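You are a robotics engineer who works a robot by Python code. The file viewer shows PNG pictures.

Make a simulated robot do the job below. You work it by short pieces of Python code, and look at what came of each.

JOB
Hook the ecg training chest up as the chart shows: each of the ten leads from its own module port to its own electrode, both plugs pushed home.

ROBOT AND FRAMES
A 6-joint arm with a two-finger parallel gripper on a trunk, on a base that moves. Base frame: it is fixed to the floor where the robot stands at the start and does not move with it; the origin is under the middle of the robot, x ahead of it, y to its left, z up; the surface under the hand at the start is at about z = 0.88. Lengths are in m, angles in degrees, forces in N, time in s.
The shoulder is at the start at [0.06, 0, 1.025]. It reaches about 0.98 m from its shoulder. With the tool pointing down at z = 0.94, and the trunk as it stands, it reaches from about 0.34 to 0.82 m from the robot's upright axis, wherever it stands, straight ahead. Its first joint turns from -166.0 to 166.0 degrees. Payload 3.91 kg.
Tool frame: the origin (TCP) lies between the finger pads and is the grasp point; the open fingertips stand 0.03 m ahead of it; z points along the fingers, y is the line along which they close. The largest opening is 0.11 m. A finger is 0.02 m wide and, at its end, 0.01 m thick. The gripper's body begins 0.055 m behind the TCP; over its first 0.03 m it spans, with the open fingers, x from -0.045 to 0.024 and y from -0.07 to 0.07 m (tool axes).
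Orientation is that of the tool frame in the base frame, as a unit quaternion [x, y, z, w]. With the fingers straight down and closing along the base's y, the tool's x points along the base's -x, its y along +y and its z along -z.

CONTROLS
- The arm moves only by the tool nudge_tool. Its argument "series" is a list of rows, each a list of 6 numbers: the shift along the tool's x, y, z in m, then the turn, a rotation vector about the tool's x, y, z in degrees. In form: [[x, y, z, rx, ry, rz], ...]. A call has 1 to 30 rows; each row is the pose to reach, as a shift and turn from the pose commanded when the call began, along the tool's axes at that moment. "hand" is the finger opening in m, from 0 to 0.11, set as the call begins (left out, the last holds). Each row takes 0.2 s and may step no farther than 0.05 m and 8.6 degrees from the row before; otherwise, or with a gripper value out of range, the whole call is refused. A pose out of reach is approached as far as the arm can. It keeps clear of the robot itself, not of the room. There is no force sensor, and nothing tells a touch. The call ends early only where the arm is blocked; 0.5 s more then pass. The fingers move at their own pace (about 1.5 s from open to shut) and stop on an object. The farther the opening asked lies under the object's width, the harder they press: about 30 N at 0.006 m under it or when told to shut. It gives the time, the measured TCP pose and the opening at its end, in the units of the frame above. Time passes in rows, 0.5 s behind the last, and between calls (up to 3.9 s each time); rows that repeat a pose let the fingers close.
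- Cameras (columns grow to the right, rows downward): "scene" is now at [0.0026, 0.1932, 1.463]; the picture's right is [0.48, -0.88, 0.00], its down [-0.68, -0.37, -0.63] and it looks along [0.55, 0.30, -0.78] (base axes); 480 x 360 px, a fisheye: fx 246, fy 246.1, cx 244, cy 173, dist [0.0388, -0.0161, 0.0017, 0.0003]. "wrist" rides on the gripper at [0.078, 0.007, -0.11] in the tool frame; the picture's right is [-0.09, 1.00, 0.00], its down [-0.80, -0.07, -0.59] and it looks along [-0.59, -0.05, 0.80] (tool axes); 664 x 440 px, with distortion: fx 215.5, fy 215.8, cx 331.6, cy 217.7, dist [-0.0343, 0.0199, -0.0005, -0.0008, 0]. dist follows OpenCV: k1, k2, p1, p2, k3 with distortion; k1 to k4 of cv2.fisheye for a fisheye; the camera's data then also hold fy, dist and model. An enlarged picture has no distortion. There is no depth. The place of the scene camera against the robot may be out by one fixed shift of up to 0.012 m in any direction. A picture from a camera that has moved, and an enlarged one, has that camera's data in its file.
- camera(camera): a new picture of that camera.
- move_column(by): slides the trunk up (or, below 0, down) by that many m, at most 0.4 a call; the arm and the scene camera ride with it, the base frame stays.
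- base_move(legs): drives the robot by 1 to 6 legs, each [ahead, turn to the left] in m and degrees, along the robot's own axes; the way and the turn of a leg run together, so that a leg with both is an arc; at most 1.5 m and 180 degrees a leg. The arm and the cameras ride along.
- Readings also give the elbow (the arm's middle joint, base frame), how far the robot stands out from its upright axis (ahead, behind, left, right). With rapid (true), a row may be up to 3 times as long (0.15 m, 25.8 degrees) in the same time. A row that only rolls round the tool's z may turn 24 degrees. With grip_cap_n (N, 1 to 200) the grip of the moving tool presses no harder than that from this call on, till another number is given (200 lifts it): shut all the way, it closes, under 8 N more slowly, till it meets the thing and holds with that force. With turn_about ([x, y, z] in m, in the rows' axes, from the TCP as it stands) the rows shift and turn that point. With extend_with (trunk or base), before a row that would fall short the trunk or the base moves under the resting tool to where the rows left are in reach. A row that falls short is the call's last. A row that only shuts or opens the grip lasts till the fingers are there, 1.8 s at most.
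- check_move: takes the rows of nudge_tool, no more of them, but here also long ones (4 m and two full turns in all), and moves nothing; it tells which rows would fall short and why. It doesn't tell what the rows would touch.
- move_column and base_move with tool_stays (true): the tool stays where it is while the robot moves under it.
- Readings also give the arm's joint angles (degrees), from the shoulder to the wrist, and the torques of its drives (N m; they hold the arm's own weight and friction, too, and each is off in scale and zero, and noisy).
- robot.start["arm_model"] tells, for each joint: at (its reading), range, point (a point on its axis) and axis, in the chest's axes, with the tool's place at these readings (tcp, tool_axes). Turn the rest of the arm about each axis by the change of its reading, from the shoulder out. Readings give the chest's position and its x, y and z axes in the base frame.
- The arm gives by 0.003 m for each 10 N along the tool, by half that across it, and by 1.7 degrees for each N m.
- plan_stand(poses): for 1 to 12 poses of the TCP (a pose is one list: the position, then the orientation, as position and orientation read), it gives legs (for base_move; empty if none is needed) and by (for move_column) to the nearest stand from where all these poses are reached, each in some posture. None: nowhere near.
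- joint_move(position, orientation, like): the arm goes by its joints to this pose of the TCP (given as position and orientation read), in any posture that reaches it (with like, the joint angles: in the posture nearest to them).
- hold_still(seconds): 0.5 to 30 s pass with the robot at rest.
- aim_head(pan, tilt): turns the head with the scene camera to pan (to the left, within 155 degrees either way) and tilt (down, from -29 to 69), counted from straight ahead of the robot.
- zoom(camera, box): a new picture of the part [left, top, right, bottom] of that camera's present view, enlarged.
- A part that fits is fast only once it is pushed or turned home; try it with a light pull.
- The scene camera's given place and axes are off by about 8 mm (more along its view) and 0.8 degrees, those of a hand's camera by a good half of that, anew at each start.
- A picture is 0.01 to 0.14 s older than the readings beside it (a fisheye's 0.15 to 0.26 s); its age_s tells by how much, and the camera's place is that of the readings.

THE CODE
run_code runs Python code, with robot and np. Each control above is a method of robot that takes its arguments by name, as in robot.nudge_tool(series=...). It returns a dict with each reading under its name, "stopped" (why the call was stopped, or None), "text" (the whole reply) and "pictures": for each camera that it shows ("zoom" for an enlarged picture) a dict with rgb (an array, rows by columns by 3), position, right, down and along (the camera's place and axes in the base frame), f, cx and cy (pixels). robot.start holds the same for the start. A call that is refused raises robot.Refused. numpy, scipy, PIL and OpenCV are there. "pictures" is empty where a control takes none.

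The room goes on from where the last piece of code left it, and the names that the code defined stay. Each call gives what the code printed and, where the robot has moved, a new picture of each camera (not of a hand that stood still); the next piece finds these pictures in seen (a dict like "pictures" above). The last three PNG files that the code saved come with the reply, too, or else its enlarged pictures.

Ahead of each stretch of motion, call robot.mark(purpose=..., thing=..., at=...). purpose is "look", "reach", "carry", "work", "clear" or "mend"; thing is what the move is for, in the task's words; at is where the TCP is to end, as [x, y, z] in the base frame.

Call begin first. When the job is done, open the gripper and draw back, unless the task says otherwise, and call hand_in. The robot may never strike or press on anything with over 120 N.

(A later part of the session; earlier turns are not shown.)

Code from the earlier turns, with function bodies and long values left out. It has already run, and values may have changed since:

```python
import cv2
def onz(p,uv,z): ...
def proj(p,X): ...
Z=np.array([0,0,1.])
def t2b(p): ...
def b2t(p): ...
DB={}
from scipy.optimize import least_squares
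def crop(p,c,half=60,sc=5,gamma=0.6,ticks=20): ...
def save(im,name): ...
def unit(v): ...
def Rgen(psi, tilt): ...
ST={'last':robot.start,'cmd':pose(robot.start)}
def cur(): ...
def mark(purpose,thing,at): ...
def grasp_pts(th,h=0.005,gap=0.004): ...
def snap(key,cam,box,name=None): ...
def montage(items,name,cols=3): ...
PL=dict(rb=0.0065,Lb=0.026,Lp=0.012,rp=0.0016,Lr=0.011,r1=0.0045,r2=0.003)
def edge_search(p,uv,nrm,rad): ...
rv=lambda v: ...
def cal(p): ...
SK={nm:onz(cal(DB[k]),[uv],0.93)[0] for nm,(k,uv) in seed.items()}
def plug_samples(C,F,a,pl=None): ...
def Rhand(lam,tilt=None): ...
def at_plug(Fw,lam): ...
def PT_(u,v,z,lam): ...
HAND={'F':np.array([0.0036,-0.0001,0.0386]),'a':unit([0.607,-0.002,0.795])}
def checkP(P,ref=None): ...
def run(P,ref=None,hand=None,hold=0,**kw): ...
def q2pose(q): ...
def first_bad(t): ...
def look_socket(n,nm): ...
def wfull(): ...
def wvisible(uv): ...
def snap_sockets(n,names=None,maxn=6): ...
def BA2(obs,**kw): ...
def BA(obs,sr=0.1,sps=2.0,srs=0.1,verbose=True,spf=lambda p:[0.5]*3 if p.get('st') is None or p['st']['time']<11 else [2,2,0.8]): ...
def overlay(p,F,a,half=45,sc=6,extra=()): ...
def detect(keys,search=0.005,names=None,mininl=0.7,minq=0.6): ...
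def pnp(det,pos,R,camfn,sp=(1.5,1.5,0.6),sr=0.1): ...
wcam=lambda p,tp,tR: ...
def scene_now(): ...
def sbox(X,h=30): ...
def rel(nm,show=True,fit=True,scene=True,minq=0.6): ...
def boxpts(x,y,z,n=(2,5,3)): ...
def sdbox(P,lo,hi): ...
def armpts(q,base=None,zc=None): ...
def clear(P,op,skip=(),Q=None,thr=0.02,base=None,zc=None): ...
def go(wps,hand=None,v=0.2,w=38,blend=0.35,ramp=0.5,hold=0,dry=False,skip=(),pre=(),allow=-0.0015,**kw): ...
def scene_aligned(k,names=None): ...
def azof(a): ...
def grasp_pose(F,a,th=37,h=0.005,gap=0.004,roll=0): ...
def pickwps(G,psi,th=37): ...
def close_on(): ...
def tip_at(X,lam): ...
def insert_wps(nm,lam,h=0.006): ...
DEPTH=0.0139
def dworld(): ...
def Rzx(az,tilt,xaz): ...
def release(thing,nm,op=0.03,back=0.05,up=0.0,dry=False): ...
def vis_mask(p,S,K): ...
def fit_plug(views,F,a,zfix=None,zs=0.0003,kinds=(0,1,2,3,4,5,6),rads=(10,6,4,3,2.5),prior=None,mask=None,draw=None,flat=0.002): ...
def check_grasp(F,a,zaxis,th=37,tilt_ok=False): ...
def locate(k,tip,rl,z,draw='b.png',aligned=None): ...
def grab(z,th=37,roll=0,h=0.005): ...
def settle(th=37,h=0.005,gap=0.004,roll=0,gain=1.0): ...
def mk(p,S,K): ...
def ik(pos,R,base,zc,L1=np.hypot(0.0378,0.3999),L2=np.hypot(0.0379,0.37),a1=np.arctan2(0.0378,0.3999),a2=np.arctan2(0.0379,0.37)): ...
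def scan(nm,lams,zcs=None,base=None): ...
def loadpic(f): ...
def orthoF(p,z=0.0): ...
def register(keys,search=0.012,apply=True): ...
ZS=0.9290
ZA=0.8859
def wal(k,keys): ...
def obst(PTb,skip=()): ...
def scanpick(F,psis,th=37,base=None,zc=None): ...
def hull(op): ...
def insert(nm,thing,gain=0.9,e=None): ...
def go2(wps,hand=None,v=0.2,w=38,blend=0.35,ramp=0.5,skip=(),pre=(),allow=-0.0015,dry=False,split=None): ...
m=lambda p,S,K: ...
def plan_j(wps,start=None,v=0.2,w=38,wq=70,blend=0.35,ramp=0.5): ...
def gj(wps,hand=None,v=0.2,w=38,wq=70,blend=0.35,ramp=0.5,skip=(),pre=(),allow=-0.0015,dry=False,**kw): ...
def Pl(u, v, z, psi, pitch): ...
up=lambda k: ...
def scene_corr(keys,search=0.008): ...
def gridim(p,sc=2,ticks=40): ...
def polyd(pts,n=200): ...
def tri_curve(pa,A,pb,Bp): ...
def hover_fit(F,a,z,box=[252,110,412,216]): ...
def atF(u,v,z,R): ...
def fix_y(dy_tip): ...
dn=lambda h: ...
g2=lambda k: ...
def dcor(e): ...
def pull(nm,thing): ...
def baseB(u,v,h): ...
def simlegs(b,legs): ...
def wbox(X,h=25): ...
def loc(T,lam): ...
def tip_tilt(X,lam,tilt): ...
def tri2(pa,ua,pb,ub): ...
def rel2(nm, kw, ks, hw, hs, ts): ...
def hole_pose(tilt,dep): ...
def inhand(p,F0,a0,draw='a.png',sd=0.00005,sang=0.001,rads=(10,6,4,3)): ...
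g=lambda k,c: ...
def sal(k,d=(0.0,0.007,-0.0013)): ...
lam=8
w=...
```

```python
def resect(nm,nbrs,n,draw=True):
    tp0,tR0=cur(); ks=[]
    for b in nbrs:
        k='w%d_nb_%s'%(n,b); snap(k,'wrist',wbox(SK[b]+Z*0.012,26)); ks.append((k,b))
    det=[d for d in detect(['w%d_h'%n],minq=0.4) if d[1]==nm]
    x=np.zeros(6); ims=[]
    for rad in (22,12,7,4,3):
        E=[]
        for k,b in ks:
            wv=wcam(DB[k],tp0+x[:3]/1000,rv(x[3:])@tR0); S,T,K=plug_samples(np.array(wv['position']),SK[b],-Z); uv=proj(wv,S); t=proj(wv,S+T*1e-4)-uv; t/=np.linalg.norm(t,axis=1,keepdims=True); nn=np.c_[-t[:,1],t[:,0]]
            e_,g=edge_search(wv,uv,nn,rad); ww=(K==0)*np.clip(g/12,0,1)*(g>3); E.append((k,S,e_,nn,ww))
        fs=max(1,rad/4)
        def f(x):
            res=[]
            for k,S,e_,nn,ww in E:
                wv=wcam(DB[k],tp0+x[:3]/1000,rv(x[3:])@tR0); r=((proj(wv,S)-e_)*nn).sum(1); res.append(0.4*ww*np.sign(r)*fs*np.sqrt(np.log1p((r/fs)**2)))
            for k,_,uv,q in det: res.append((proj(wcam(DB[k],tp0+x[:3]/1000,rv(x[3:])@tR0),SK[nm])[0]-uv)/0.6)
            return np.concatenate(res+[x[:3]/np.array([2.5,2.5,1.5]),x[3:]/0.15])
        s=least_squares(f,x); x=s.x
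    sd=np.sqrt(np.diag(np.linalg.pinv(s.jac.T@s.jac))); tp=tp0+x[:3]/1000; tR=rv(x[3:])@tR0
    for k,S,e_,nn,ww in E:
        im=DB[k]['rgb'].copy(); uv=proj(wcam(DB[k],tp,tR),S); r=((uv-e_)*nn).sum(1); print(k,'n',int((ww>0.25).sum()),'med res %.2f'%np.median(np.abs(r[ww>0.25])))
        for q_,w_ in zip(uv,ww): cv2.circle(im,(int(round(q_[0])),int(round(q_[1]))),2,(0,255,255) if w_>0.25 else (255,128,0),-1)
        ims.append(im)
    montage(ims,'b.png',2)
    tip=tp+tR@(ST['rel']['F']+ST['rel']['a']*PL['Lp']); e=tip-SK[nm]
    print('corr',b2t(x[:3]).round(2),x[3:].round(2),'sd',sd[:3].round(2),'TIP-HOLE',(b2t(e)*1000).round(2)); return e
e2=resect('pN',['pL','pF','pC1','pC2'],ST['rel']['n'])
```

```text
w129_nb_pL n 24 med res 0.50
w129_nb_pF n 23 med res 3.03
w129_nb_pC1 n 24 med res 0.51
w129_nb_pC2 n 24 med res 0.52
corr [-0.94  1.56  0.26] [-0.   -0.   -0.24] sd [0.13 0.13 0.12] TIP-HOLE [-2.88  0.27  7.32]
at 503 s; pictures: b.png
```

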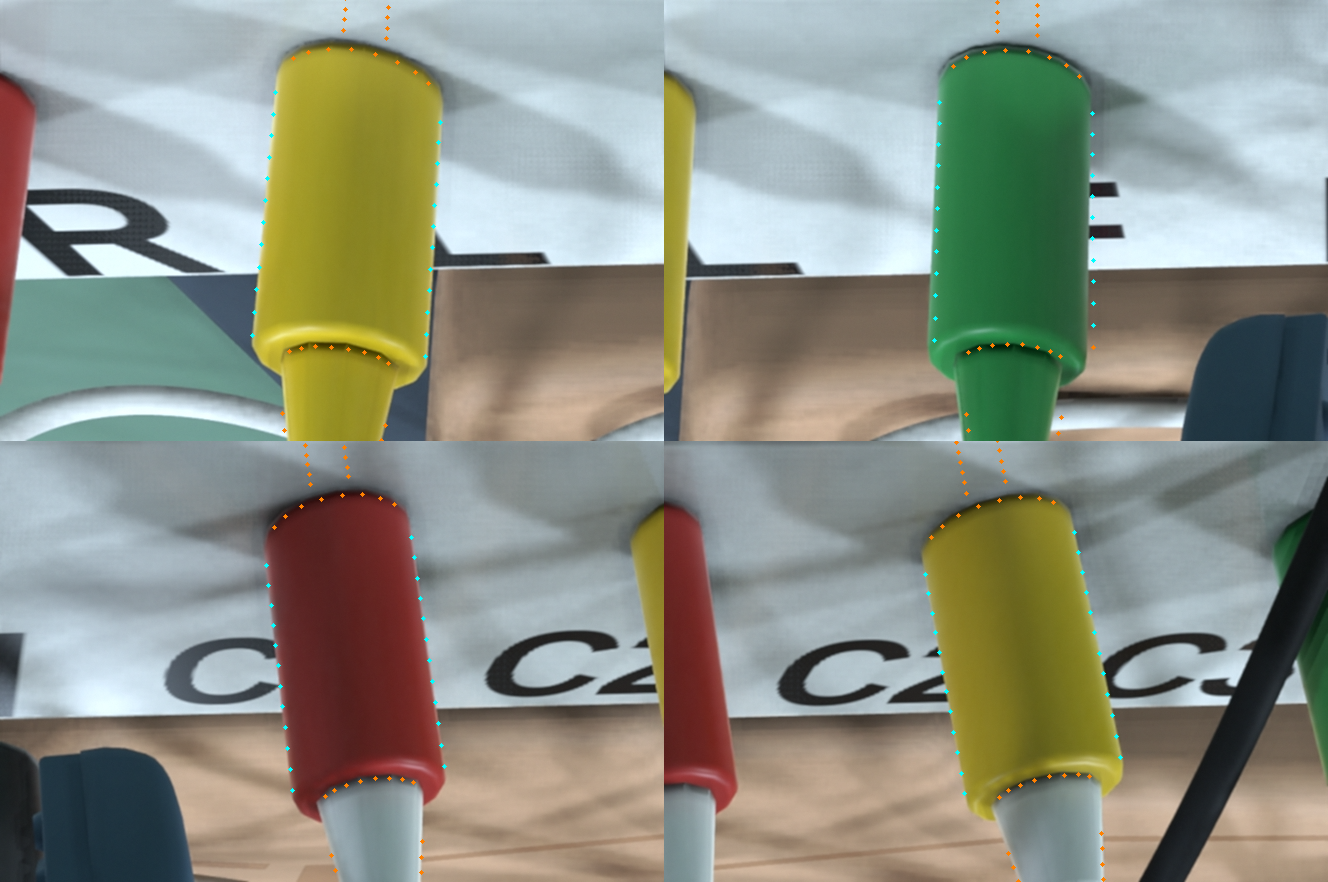

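```python
insert('pN','lead N plug in module port N',gain=0.8,e=e2)
```

```text
t 504.9 stop None tcpT [0.7465 0.6155 0.9693] err(mm,T) [-1.2 -1.   1.8] rot err [-0.24  0.21  0.08] open 0.0118 zc 1.1542 q [26.2, 30.7, 0.0, 134.2, 128.9, 26.2, -160.5] tau [1.85, -17.46, -0.16, -3.83, 0.24, -0.18, -0.03]
   depth after first feed 6.0 mm
t 505.9 stop None tcpT [0.746  0.6166 0.9617] err(mm,T) [-1.7  0.1  7.1] rot err [-0.2   0.57  0.08] open 0.0118 zc 1.1548 q [26.3, 32.2, 0.0, 134.1, 131.0, 27.4, -163.0] tau [2.36, -11.6, 0.09, -1.95, 0.38, -1.19, -0.08]
#130 pnp [] corr [0. 0. 0.] sd [1.5 1.5 0.6] res max 0.0 | inhand d [-0.07  0.   -0.09] [ 0.  0. -0.] {'med': 0.48, 'inl': 17, 'n': 20}
   TIP-HOLE mm [  0.17  -0.27 -13.77] axis tilt [-0.57 -0.21]
   seated depth corrected -13.84
t 506.8 stop None tcpT [0.7455 0.6166 0.962 ] err(mm,T) [-2.1  0.1 -0.5] rot err [-0.32 -0.14 -0.03] open 0.0118 zc 1.1538 q [26.1, 31.8, 0.0, 134.1, 130.2, 26.5, -161.9] tau [1.55, -20.55, 0.1, -5.03, 0.47, 0.58, -0.02]
#131 pnp [] corr [0. 0. 0.] sd [1.5 1.5 0.6] res max 0.0 | inhand d [-0.06 -0.01 -0.08] [ 0. -0. -0.] {'med': 0.49, 'inl': 18, 'n': 19}
   TIP-HOLE mm [  0.3   -0.35 -13.73] axis tilt [ 0.14 -0.31]
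   PULL: rose -0.03 mm (raw 0.04)
at 507 s; pictures: scene, wrist, a.png
```

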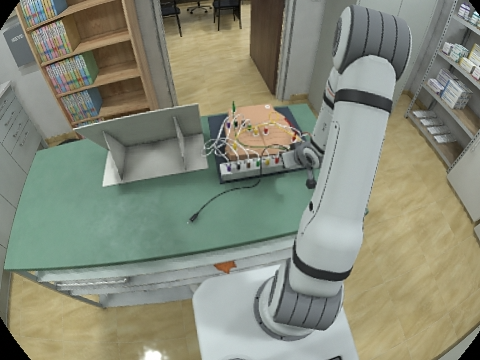

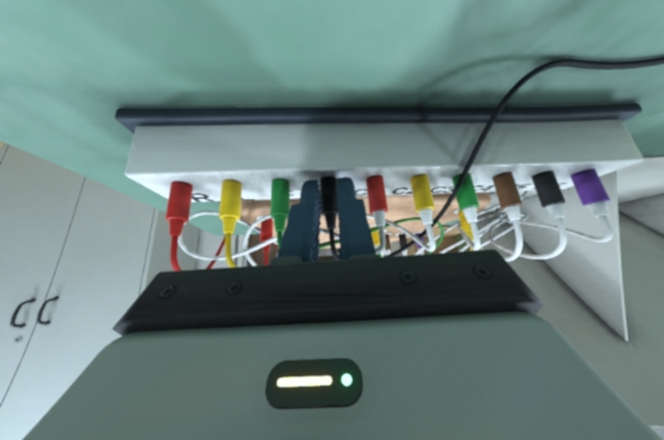

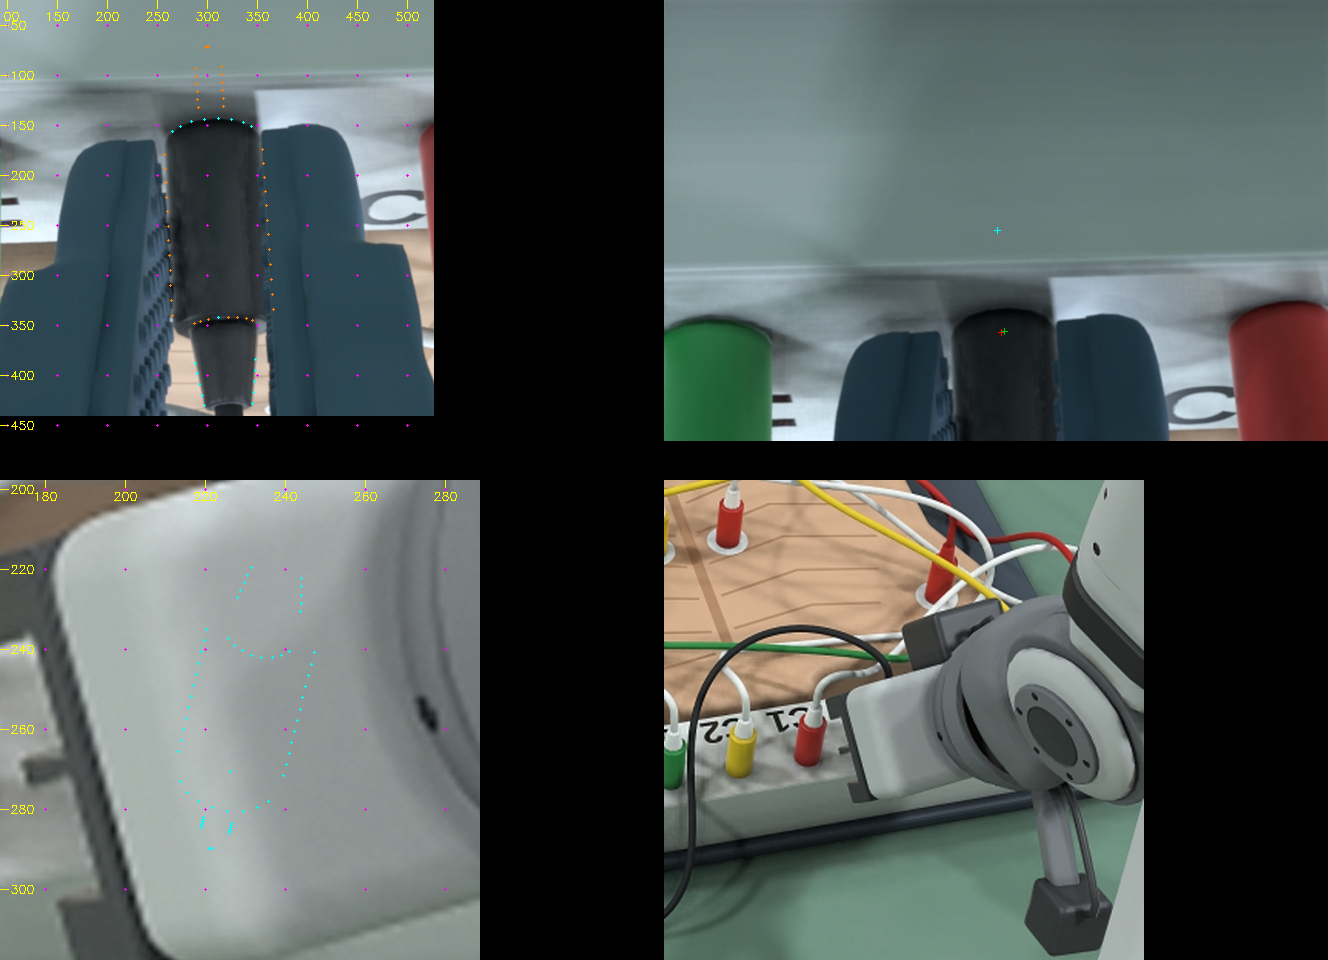

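```python
ims=[]
for b in ['pR','pL','pF','pC1','pC2','pC3','pC4','pC5','pC6']:
    k='w131_chk_'+b; snap(k,'wrist',wbox(SK[b]+Z*0.012,26)); wv=cal(DB[k]); im=DB[k]['rgb'].copy()
    S,T,K=plug_samples(np.array(wv['position']),SK[b],-Z)
    for q_,kk in zip(proj(wv,S),K):
        if kk in (0,2,3,5): cv2.circle(im,(int(round(q_[0])),int(round(q_[1]))),2,(0,255,255),-1)
    ims.append(im[:,100:564])
montage(ims,'a.png',3)
k='s202_N'; snap(k,'scene',[165,190,225,240],'b.png')
snap('s202_all','scene',[170,120,320,240],'c.png')
```

```text
at 507 s; pictures: a.png, b.png, c.png
```

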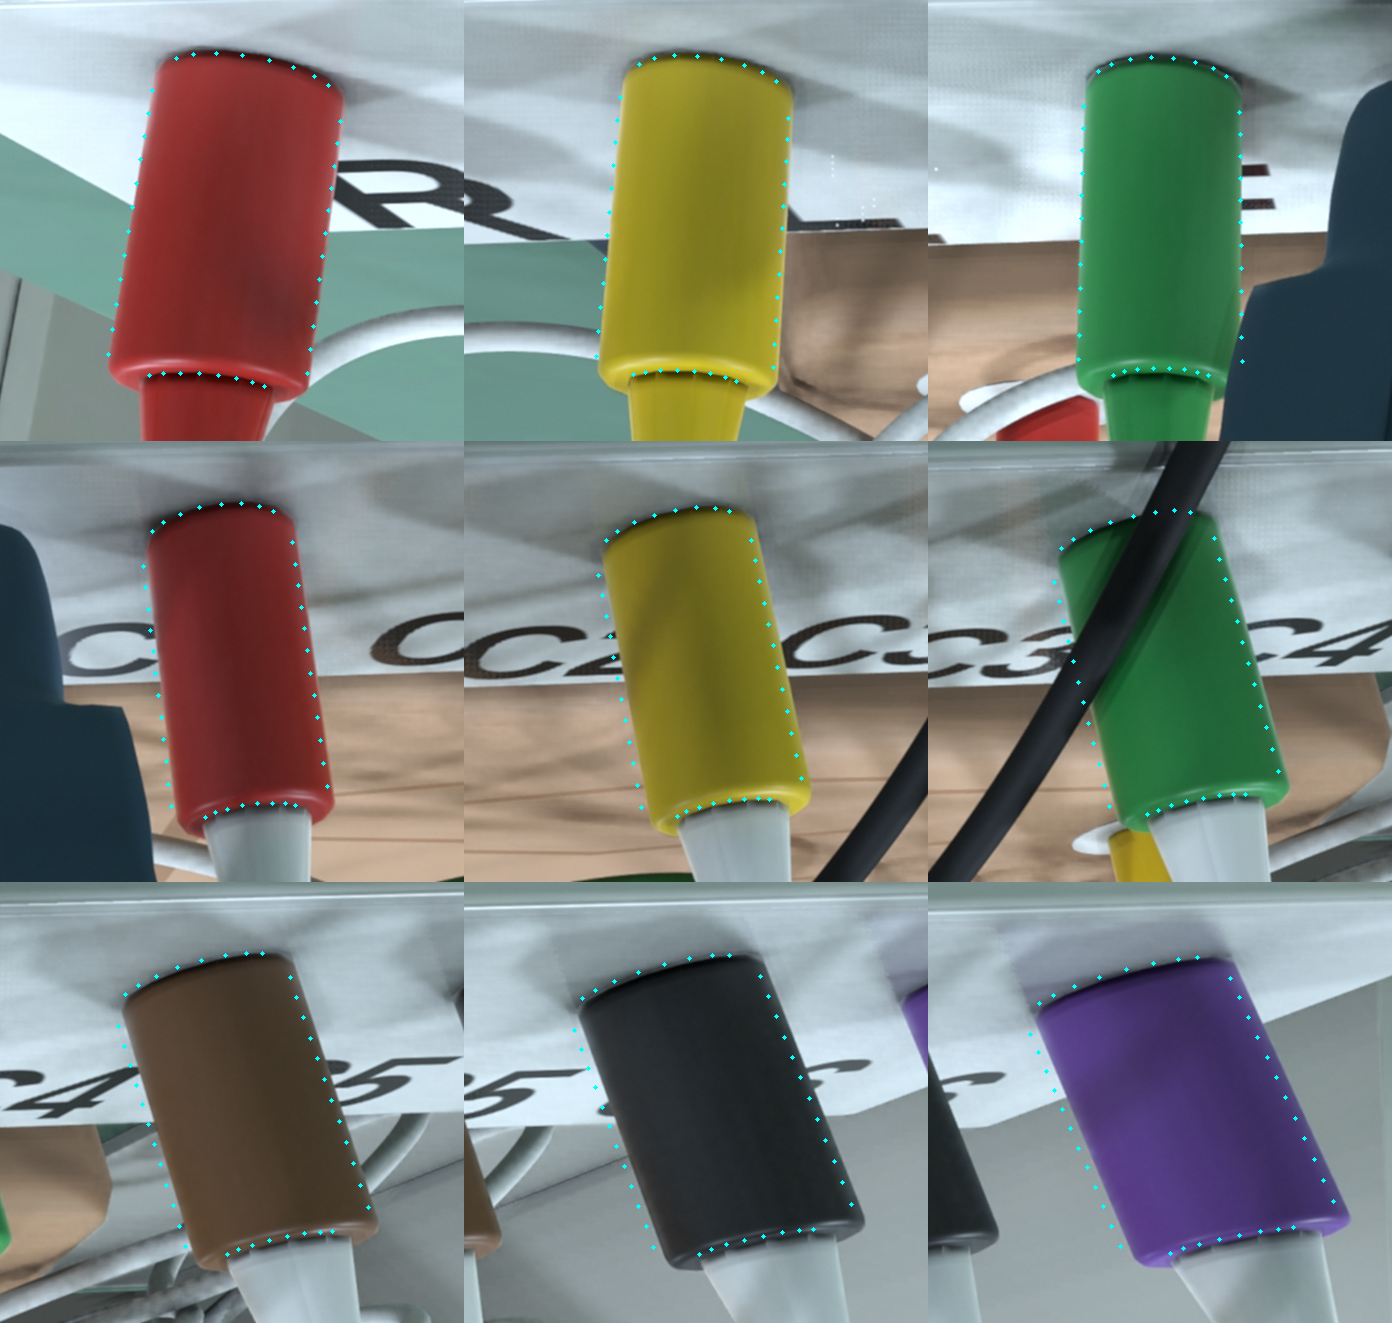

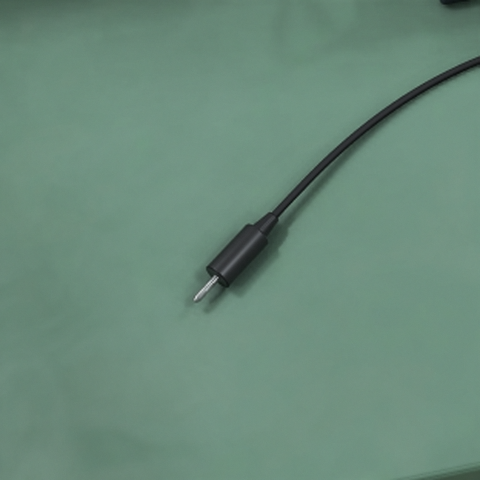

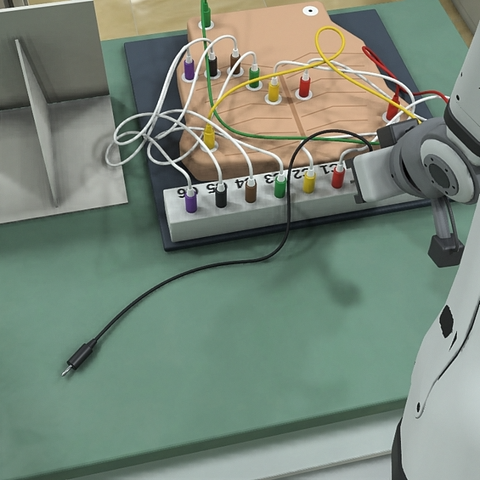

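```python
F,a=locate(k,(195,301),(273,215),ZA,draw='a.png',aligned=sal(k,(0.003,0.006,-0.0013)))
psi=azof(a)
for th in (37,44): print('th',th); scanpick(F,[psi],th)
print(release('lead N plug','pN',op=0.0175,back=0.06,dry=True))
scan('eN',[0,15,30,45,60])
```

```text
plug at [0.8706 0.258  0.8859] az -47.0 {'med': 0.28, 'inl': 55, 'n': 63}
th 37
psi -47.04543617914589 D 0.485 [[-9.0, 51.0, 114.0, 48.0, 63.0, 14.0]]   near: arm-pC6 0.5@0; finger-table 1.2@0; wrist-pC6 7.0@0; arm-pC5 10.7@0; block-table 19.4@0; wrist-pC5 25.6@0; wrist-module 26.0@0
th 44
psi -47.04543617914589 D 0.470 [[-10.0, 48.0, 117.0, 47.0, 56.0, 16.0]]   near: finger-table 1.2@0; arm-pC6 24.5@0; wrist-pC6 27.0@0
rows 7 ok True Dmax 0.370 end [  30.   22.  139.  118.   25. -153.] min [  26.   22.  134.  118.   25. -163.] max [  30.   32.  139.  131.   27. -153.] step 5.0
   near: finger-module 2.9@0; finger-pF 5.0@0; finger-pC1 6.6@0
True
zc 1.15 lam 0 D 0.667 [[14.0, 58.0, 72.0, 32.0, 16.0, -43.0]]   near: finger-chest 4.1@0; cam-eC1 20.1@0
zc 1.15 lam 15 D 0.682 [[17.0, 60.0, 68.0, 45.0, 27.0, -69.0]]   near: finger-chest 4.1@0
zc 1.15 lam 30 D 0.707 [[19.0, 64.0, 59.0, 45.0, 40.0, -81.0]]   near: finger-chest 4.1@0
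zc 1.15 lam 45 D 0.738 [[21.0, 70.0, 46.0, 42.0, 55.0, -89.0]]   near: finger-chest 4.1@0
zc 1.15 lam 60 D 0.774 []   near: finger-chest 4.1@0
at 507 s; pictures: scene, wrist, a.png
```

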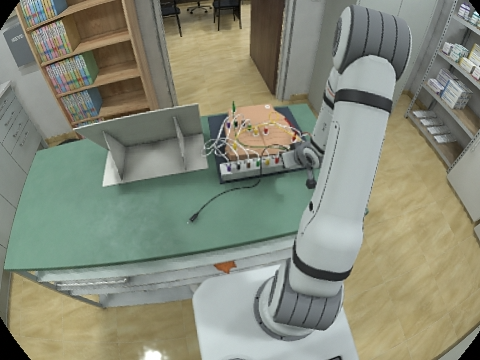

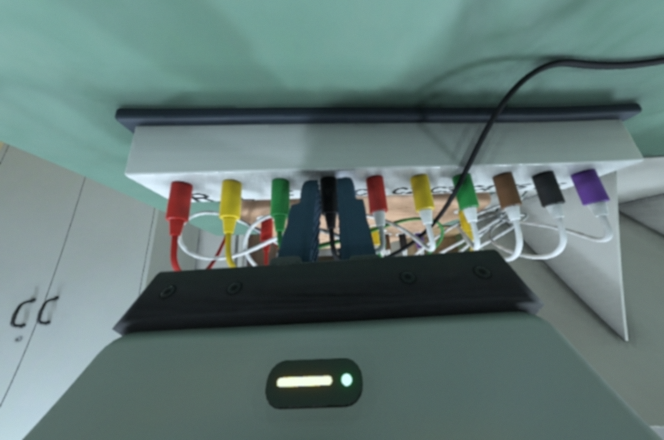

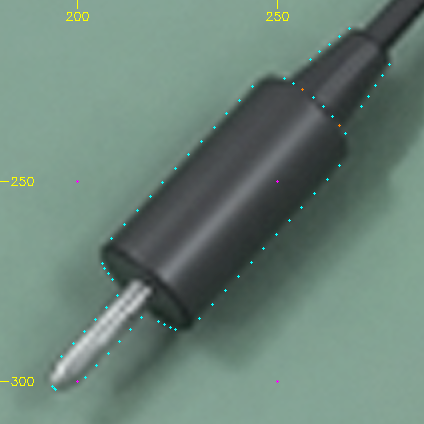

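```python
release('lead N plug in module port N','pN',op=0.0175,back=0.06)
k='s203_N'; snap(k,'scene',[165,190,225,240],'b.png')
snap('s203_all','scene',[170,100,330,240],'c.png')
```

```text
rows 7 ok True Dmax 0.370 end [  30.   22.  139.  118.   25. -153.] min [  26.   22.  134.  118.   25. -163.] max [  30.   32.  139.  131.   27. -153.] step 5.0
   near: finger-module 2.9@0; finger-pF 5.0@0; finger-pC1 6.6@0
t 508.5 stop None tcpT [0.7824 0.6224 1.0101] err(mm,T) [-1.1  1.   1.7] rot err [-0.2   0.57  0.08] open 0.0177 zc 1.154 q [29.7, 22.3, 0.0, 139.3, 119.3, 25.3, -153.5] tau [-0.03, -16.46, 0.0, -4.07, 0.18, 0.55, -0.04]
at 509 s; pictures: scene, wrist, b.png, c.png
```

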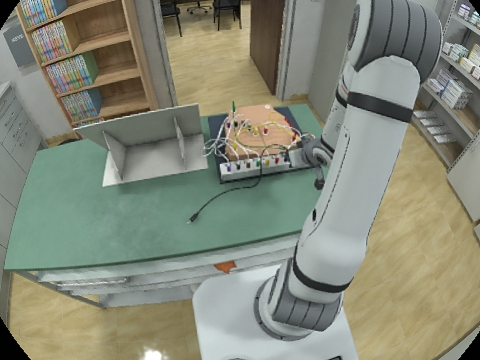

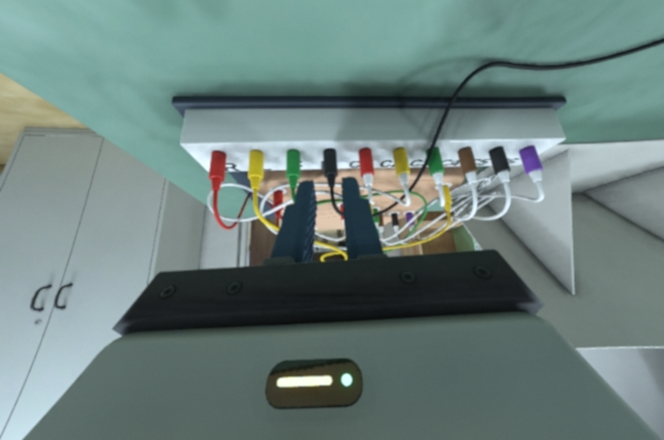

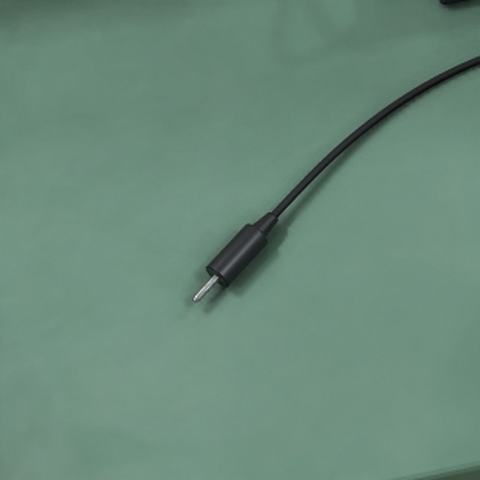

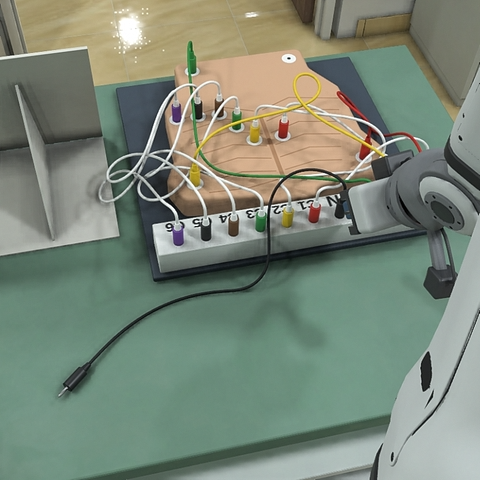

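```python
for th in (40,44,47,50):
    print('th',th); scanpick(F,[-47,-53,-59],th)
```

```text
th 40
psi -47 D 0.478 [[-9.0, 50.0, 115.0, 47.0, 60.0, 15.0]]   near: finger-table 1.2@0; arm-pC6 10.7@0; wrist-pC6 14.1@0; arm-pC5 21.9@0; block-table 24.4@0
psi -53 D 0.462 [[-8.0, 49.0, 118.0, 52.0, 57.0, 14.0]]   near: finger-table 1.2@0; arm-pC6 13.2@0; wrist-pC6 19.6@0; arm-pC5 19.9@0; block-table 24.4@0
psi -59 D 0.445 [[-7.0, 48.0, 121.0, 58.0, 55.0, 12.0]]   near: finger-table 1.2@0; arm-pC6 20.4@0; arm-pC5 23.1@0; wrist-pC6 24.3@0; block-table 24.4@0
th 44
psi -47 D 0.470 [[-10.0, 48.0, 117.0, 47.0, 56.0, 16.0]]   near: finger-table 1.2@0; arm-pC6 24.5@0; wrist-pC6 27.0@0
psi -53 D 0.454 [[-9.0, 47.0, 119.0, 52.0, 54.0, 15.0]]   near: finger-table 1.2@0; arm-pC6 26.7@0
psi -59 D 0.438 [[-8.0, 46.0, 122.0, 58.0, 51.0, 14.0]]   near: finger-table 1.2@0
th 47
psi -47 D 0.464 [[-11.0, 46.0, 118.0, 46.0, 53.0, 17.0]]   near: finger-table 1.2@0
psi -53 D 0.449 [[-10.0, 45.0, 120.0, 52.0, 51.0, 16.0]]   near: finger-table 1.2@0
psi -59 D 0.433 [[-9.0, 45.0, 123.0, 57.0, 49.0, 15.0]]   near: finger-table 1.2@0
th 50
psi -47 D 0.458 [[-12.0, 45.0, 119.0, 46.0, 50.0, 18.0]]   near: finger-table 1.2@0
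psi -53 D 0.443 [[-11.0, 44.0, 121.0, 51.0, 48.0, 18.0]]   near: finger-table 1.2@0
psi -59 D 0.428 [[-10.0, 43.0, 124.0, 57.0, 46.0, 16.0]]   near: finger-table 1.2@0
at 509 s; pictures: none, as the robot has not moved
```

```python
H0=dict(HAND)
for th in (44,46):
    a_t,d_t,F_t=grasp_pts(th); HAND.update(F=F_t,a=a_t); print('th',th,F_t)
    scan('eN',[20,30,45,55,62,70])
    for lam in (30,45,55,62):
        g=tip_at(SK['eN']-Z*DEPTH,lam); H=hull(0.012); print(lam,{k_:(b2t((g[0]+v@g[1].T)[np.argmin((g[0]+v@g[1].T)[:,2])]).round(3).tolist()) for k_,v in H.items()})
HAND.update(H0)
snap('s203_R','scene',[262,105,322,165],'a.png')
```

```text
th 44 [0.006  0.     0.0376]
zc 1.15 lam 20 D 0.675 [[19.0, 61.0, 70.0, 66.0, 29.0, -93.0]]   near: finger-chest 3.5@0; cam-chest 28.2@0
zc 1.15 lam 30 D 0.695 [[21.0, 64.0, 63.0, 60.0, 39.0, -95.0]]   near: finger-chest 3.5@0; cam-chest 28.2@0
zc 1.15 lam 45 D 0.732 [[22.0, 70.0, 49.0, 52.0, 54.0, -97.0]]   near: finger-chest 3.5@0; cam-chest 33.5@0
zc 1.15 lam 55 D 0.759 [[23.0, 78.0, 33.0, 48.0, 67.0, -97.0]]   near: finger-chest 3.5@0
zc 1.15 lam 62 D 0.779 []   near: finger-chest 3.5@0
zc 1.15 lam 70 D 0.802 []   near: finger-chest 3.5@0
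30 {'finger': [0.421, 0.634, 0.932], 'body': [0.442, 0.729, 0.98], 'block': [0.439, 0.674, 1.018], 'cam': [0.544, 0.726, 0.957], 'wrist': [0.525, 0.701, 1.005]}
45 {'finger': [0.421, 0.637, 0.932], 'body': [0.417, 0.735, 0.98], 'block': [0.428, 0.681, 1.018], 'cam': [0.516, 0.757, 0.957], 'wrist': [0.504, 0.729, 1.005]}
55 {'finger': [0.42, 0.638, 0.932], 'body': [0.399, 0.734, 0.98], 'block': [0.42, 0.683, 1.018], 'cam': [0.493, 0.774, 0.957], 'wrist': [0.486, 0.743, 1.005]}
62 {'finger': [0.42, 0.64, 0.932], 'body': [0.387, 0.732, 0.98], 'block': [0.414, 0.684, 1.018], 'cam': [0.475, 0.783, 0.957], 'wrist': [0.473, 0.752, 1.005]}
th 46 [0.0067 0.     0.0374]
zc 1.15 lam 20 D 0.671 [[19.0, 60.0, 71.0, 72.0, 29.0, -99.0]]   near: finger-chest 3.5@0; cam-chest 22.8@0; cam-eR 31.7@0
zc 1.15 lam 30 D 0.692 [[21.0, 63.0, 64.0, 64.0, 39.0, -99.0]]   near: finger-chest 3.5@0; cam-chest 22.8@0
zc 1.15 lam 45 D 0.730 [[23.0, 70.0, 50.0, 55.0, 55.0, -100.0]]   near: finger-chest 3.5@0; cam-chest 29.3@0
zc 1.15 lam 55 D 0.759 [[23.0, 78.0, 34.0, 50.0, 67.0, -99.0]]   near: finger-chest 3.5@0
zc 1.15 lam 62 D 0.779 []   near: finger-chest 3.5@0
zc 1.15 lam 70 D 0.803 []   near: finger-chest 3.5@0
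30 {'finger': [0.42, 0.634, 0.932], 'body': [0.443, 0.73, 0.978], 'block': [0.441, 0.676, 1.017], 'cam': [0.544, 0.726, 0.952], 'wrist': [0.527, 0.702, 1.001]}
45 {'finger': [0.42, 0.636, 0.932], 'body': [0.418, 0.735, 0.978], 'block': [0.43, 0.682, 1.017], 'cam': [0.516, 0.757, 0.952], 'wrist': [0.506, 0.73, 1.001]}
55 {'finger': [0.42, 0.638, 0.932], 'body': [0.4, 0.735, 0.978], 'block': [0.421, 0.685, 1.017], 'cam': [0.493, 0.774, 0.952], 'wrist': [0.488, 0.745, 1.001]}
62 {'finger': [0.419, 0.639, 0.932], 'body': [0.388, 0.733, 0.978], 'block': [0.415, 0.686, 1.017], 'cam': [0.475, 0.783, 0.952], 'wrist': [0.473, 0.754, 1.001]}
at 509 s; pictures: a.png
```

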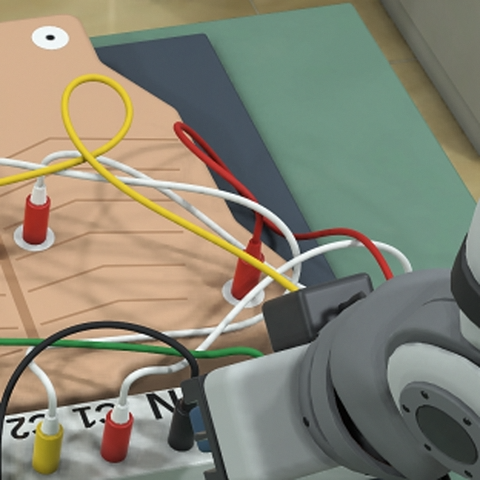

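```python
TH=45; G=grasp_pose(F,a,TH)
w=[(t2b([0.835,0.60,1.075]),Rgen(0,-27)),(t2b([0.87,0.44,1.10]),Rgen(-25,10)),(G[0]+Z*0.10+t2b([0.003,0.015,0])-t2b([0,0,0]),Rgen(-46,42)),(G[0]+Z*0.04,G[1])]
if gj(w,hand=0.028,dry=True):
    mark('reach','lead N free plug',G[0])
    gj(w,hand=0.028)
    F,a=hover_fit(F,a,ZA+0.0005,box=[252,130,412,236])
```

```text
rows 23 ok True Dmax 0.461 end [-11.  42. 118.  45.  58.  20.] min [ -11.    3.  118.    2.   13. -150.] max [ 29.  42. 142. 117.  60.  26.] step 14.1
   near: nothing
rows 23 ok True Dmax 0.461 end [-11.  42. 118.  45.  58.  20.] min [ -11.    3.  118.    2.   13. -150.] max [ 29.  42. 142. 117.  60.  26.] step 14.1
   near: nothing
t 513.6 stop None tcpT [0.8455 0.2801 0.9486] err(mm,T) [-4.  -0.6  0.7] rot err [-0.07  0.33 -0.1 ] open 0.0275 zc 1.154 q [-10.5, 41.7, 0.0, 117.6, 44.7, 58.0, 20.2] tau [0.66, -22.34, 0.07, -3.5, 0.42, 0.67, -0.07]
hover fit [0.873  0.2584 0.8863] az -48.1 {'med': 0.78, 'inl': 34, 'n': 53} moved mm [2.5 0.4 0.4]
at 514 s; pictures: scene, wrist, a.png
```

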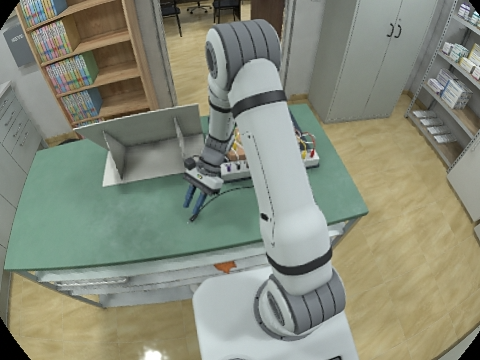

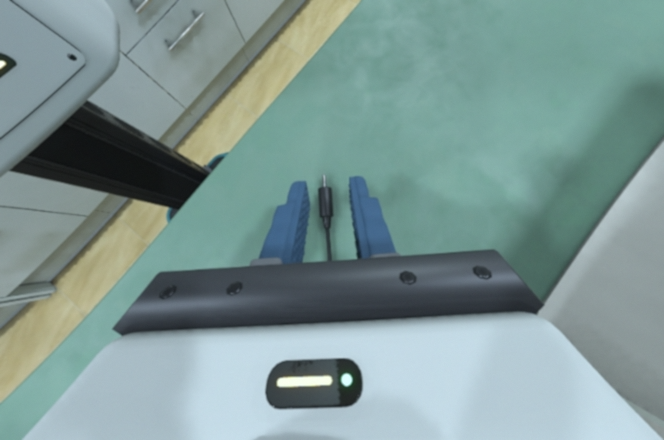

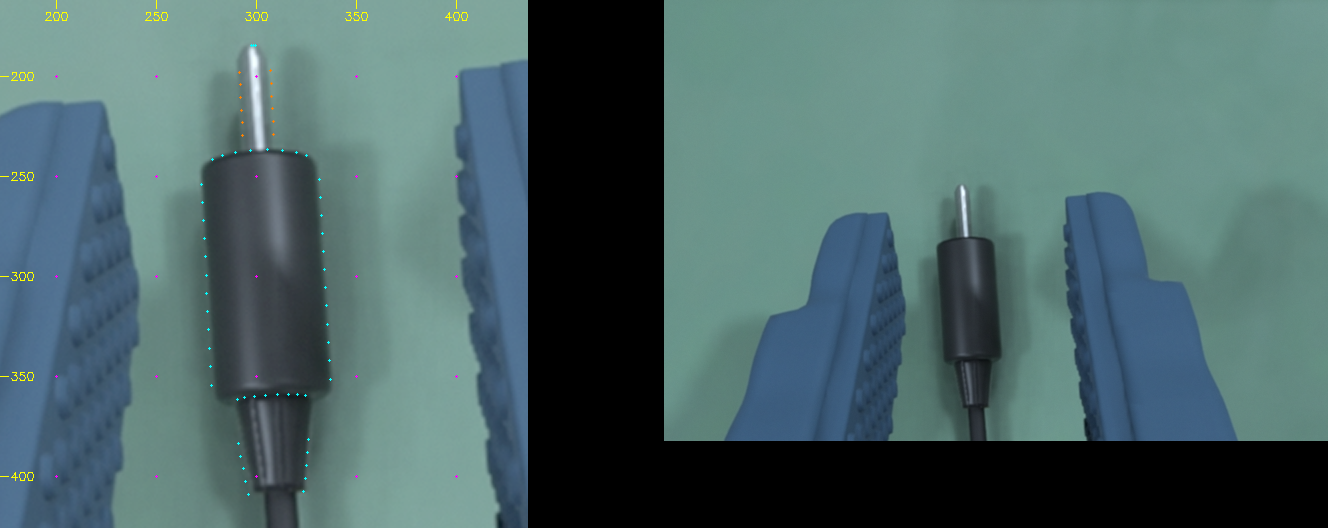

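```python
G=grasp_pose(F,a,TH); comp=t2b([0.0035,0.0004,0])-t2b([0,0,0])
mark('reach','lead N free plug',G[0])
gj([(G[0]+comp+Z*0.015,G[1]),(G[0]+comp-Z*0.0006,G[1])],v=0.08,ramp=0.3)
F,a=check_grasp(F,a,ZA,TH)
```

```text
rows 5 ok True Dmax 0.460 end [-10.  47. 118.  48.  54.  16.] min [-11.  42. 118.  45.  54.  16.] max [-10.  47. 119.  48.  57.  20.] step 1.5
   near: finger-table 1.0@4
t 514.9 stop None tcpT [0.8538 0.2826 0.9088] err(mm,T) [-2.   0.7  1.1] rot err [-0.1   0.23 -0.04] open 0.0275 zc 1.154 q [-10.4, 46.7, 0.0, 118.2, 48.1, 53.9, 15.5] tau [0.5, -22.93, -0.09, -2.76, 0.33, 0.72, -0.06]
#133 plug [0.8734 0.2591 0.886 ] az -47.3 {'med': 0.42, 'inl': 45, 'n': 53} z by size 0.8861
   offset from nominal grasp mm: along -0.4 down 0.8 side 1.0; yaw -0.8 corner above surface 2.2
at 515 s; pictures: scene, wrist, a.png
```

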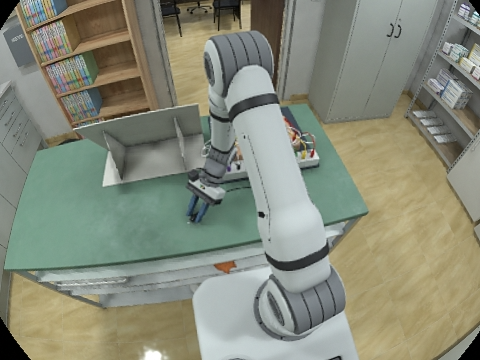

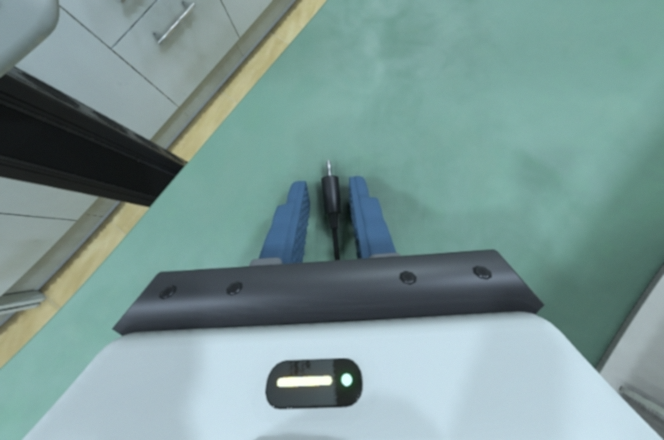

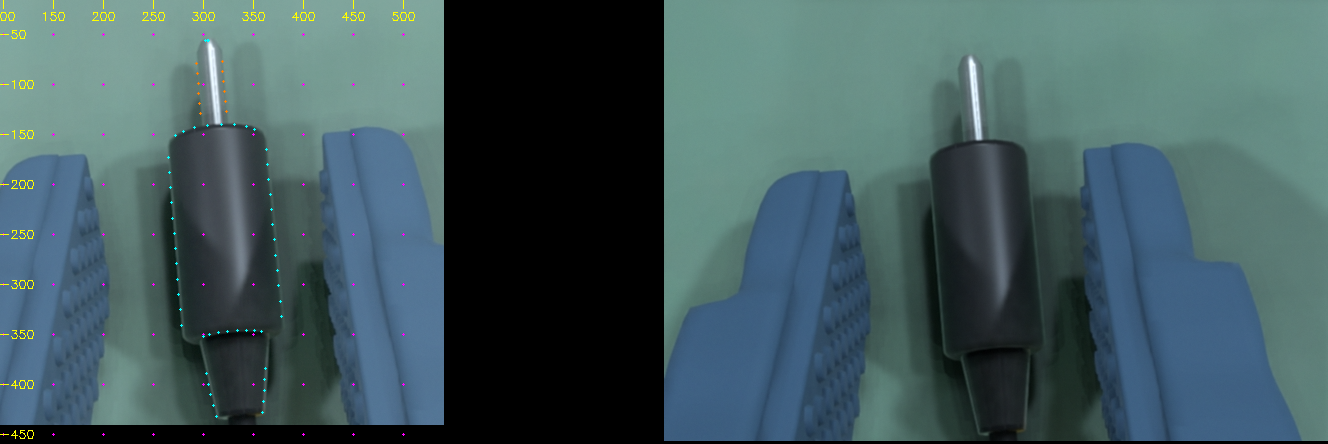

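```python
close_on(); print(ST['last']['opening'])
lam=48
w=[Pl(0.868,0.30,1.00,-46,12),Pl(0.85,0.46,1.19,-30,45),Pl(0.79,0.66,1.23,5,70),Pl(0.62,0.715,1.20,35,86),Pl(0.46,0.665,1.09,47,90)]+insert_wps('eN',lam)
print(gj(w,dry=True,skip=['eN'],v=0.18))
for p_,R_ in w:
    rl=p_+R_@(HAND['F']-HAND['a']*0.037); print(b2t(p_).round(3),'relief-port %.3f'%np.linalg.norm(rl-SK['pN']-Z*0.037))
```

```text
t 515.7 stop None tcpT [0.8537 0.2826 0.9087] err(mm,T) [-2.1  0.7  1. ] rot err [-0.1   0.23 -0.04] open 0.0115 zc 1.154 q [-10.4, 46.7, 0.0, 118.2, 48.1, 54.0, 15.5] tau [0.62, -22.2, 0.15, -2.97, 0.31, 0.77, -0.05]
in hand [ 0.0059 -0.0002  0.038 ] [ 0.7083 -0.0107  0.7058] {'med': 0.22, 'inl': 23, 'n': 30} along 0.0 down 0.7 finger low corner above face 4.0
0.0115
rows 34 ok True Dmax 0.739 end [ 23.  71.  45.  51.  60. -97.] min [-10.  -7.  45.   0.  49. -97.] max [ 36.  71. 124.  51.  64.  35.] step 13.6
   near: finger-table 7.7@0
True
[0.85  0.318 1.029] relief-port 0.314
[0.845 0.463 1.228] relief-port 0.305
[0.801 0.661 1.267] relief-port 0.307
[0.637 0.727 1.232] relief-port 0.308
[0.475 0.682 1.121] relief-port 0.315
[0.425 0.652 1.008] relief-port 0.319
[0.425 0.652 0.979] relief-port 0.316
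at 516 s; pictures: scene, wrist, a.png
```

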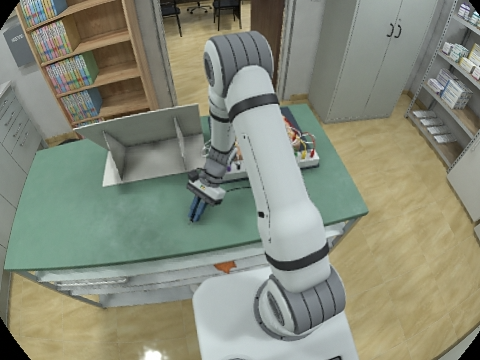

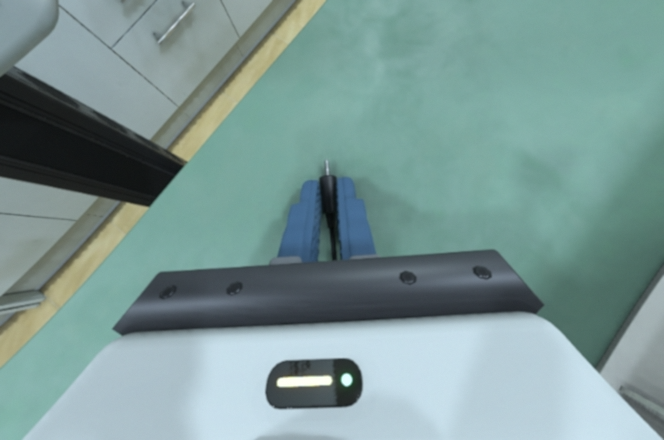

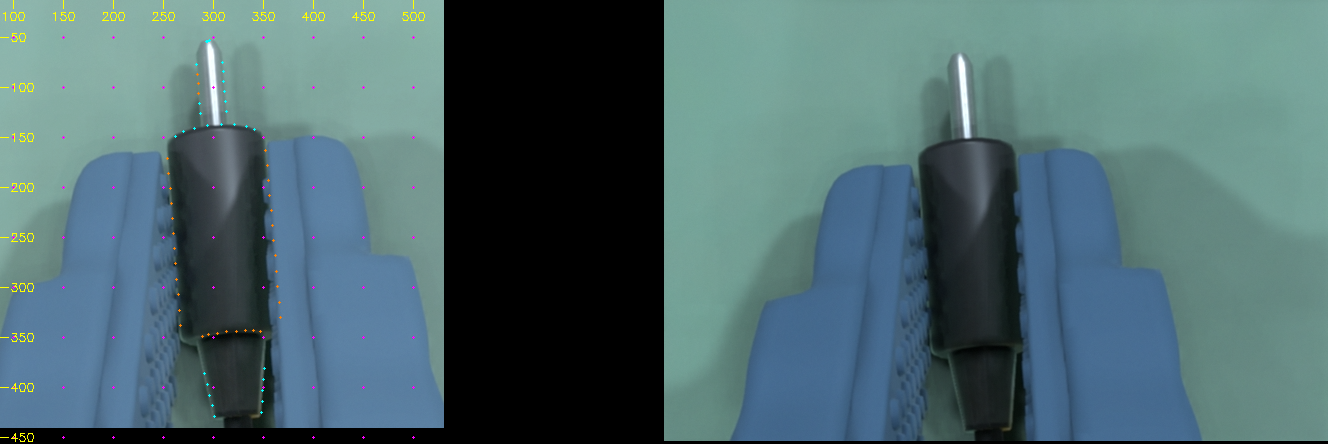

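```python
mark('carry','lead N plug to electrode N',w[-1][0])
gj(w,skip=['eN'],v=0.18)
e=rel('eN',minq=0.4)
```

```text
rows 34 ok True Dmax 0.739 end [ 23.  71.  45.  51.  60. -97.] min [-10.  -7.  45.   0.  49. -97.] max [ 36.  71. 124.  51.  64.  35.] step 13.6
   near: finger-table 7.7@0
t 519.6 stop None tcpT [0.8024 0.6356 1.2605] err(mm,T) [0.2 2.1 0.5] rot err [-0.04  0.48 -0.18] open 0.0114 zc 1.1549 q [28.2, -4.2, 0.0, 116.6, 16.0, 49.7, -37.0] tau [0.3, -10.2, 0.02, -8.08, 0.24, -0.42, 0.01]
t 523.6 stop None tcpT [0.4242 0.6528 0.9806] err(mm,T) [-1.3  1.2  1.3] rot err [0.04 0.26 0.02] open 0.0114 zc 1.1545 q [23.0, 70.7, 0.0, 44.8, 51.3, 59.7, -96.5] tau [0.04, -33.23, -0.01, -8.32, 0.78, 0.18, 0.0]
#135 pnp ['eN'] corr [-1.41  0.47  0.2 ] sd [0.39 0.9  0.47] res max 0.0 | inhand d [-0.01  0.08 -0.01] [ 0.     0.013 -0.   ] {'med': 0.55, 'inl': 25, 'n': 41}
   TIP-HOLE mm [-2.69  1.5   7.54] axis tilt [ 0.3  -0.46]
at 524 s; pictures: scene, wrist, a.png
```

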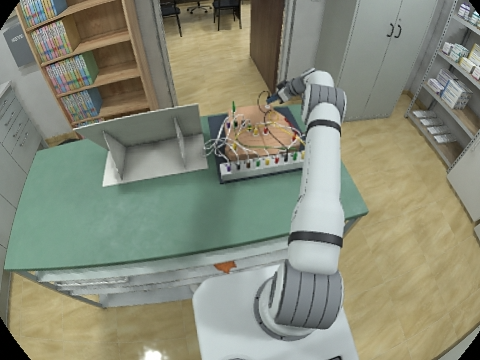

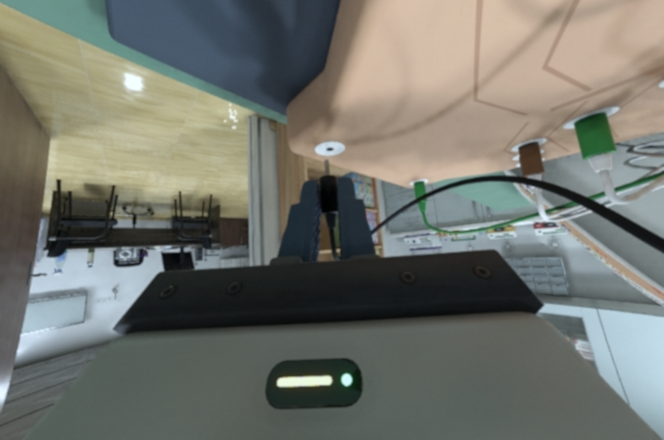

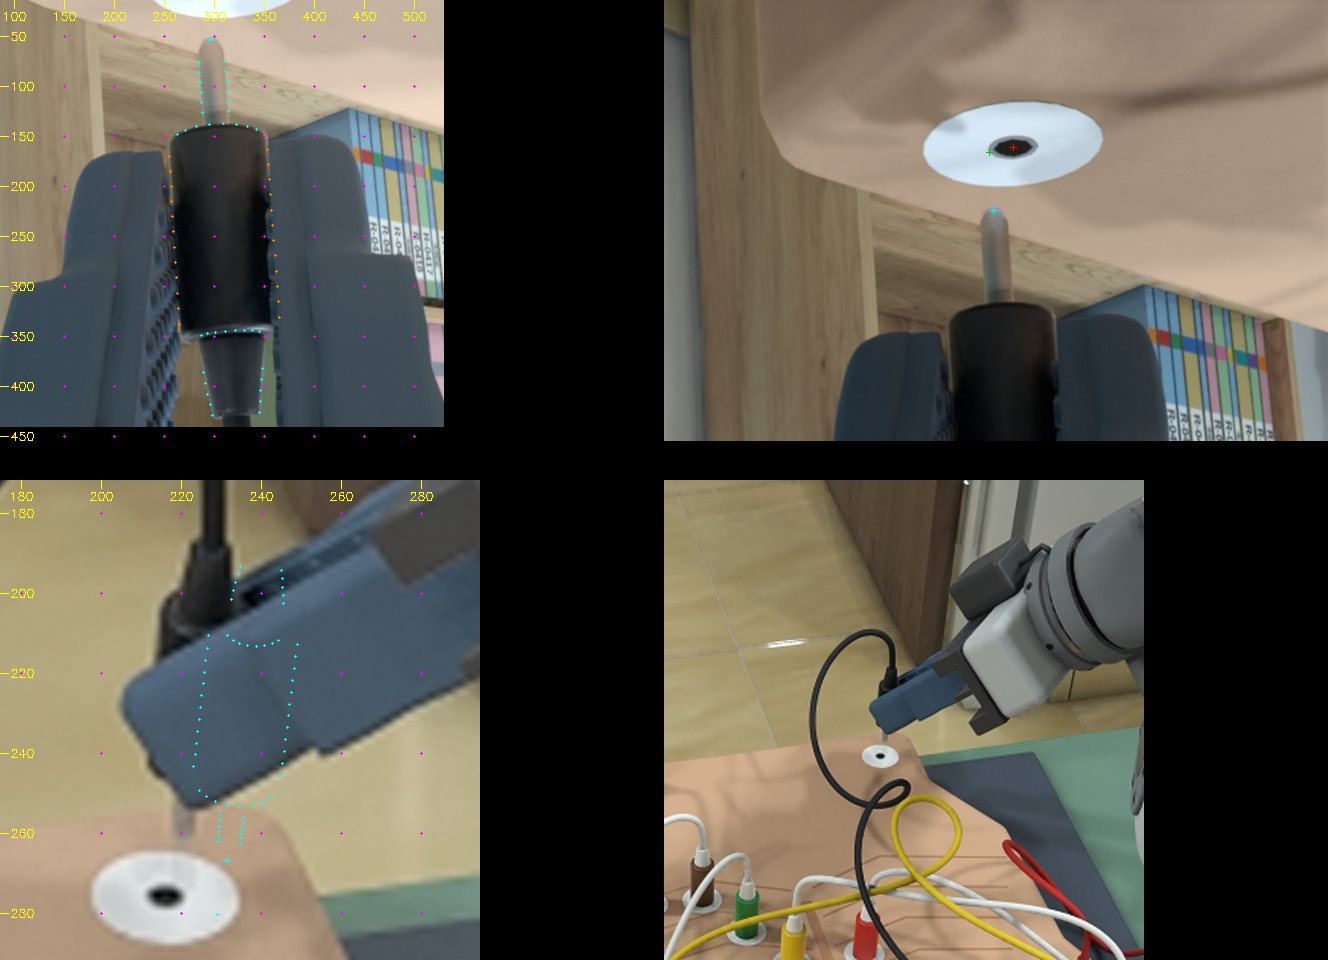

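```python
n=ST['rel']['n']; k='s135_t'; s0=cal(DB['s%d_h'%n]); 
ray=lambda p,uv:unit(onz(p,[uv],ZS)[0]-p['position'])
Xh=onz(s0,[(216,275.5)],ZS)[0]; c=proj(scene_now(),Xh+Z*0.005)[0]
snap(k,'scene',[c[0]-12,c[1]-12,c[0]+12,c[1]+12]); s1=cal(DB[k])
save(gridim(DB[k]['rgb']) if False else crop(DB[k],(DB[k]['rgb'].shape[1]/2,DB[k]['rgb'].shape[0]/2),120,4,0.8,ticks=20),'a.png'); print(DB[k]['rgb'].shape, proj(s1,Xh))
```

```text
(480, 480, 3) [[237.4697 249.0158]]
at 524 s; pictures: a.png
```

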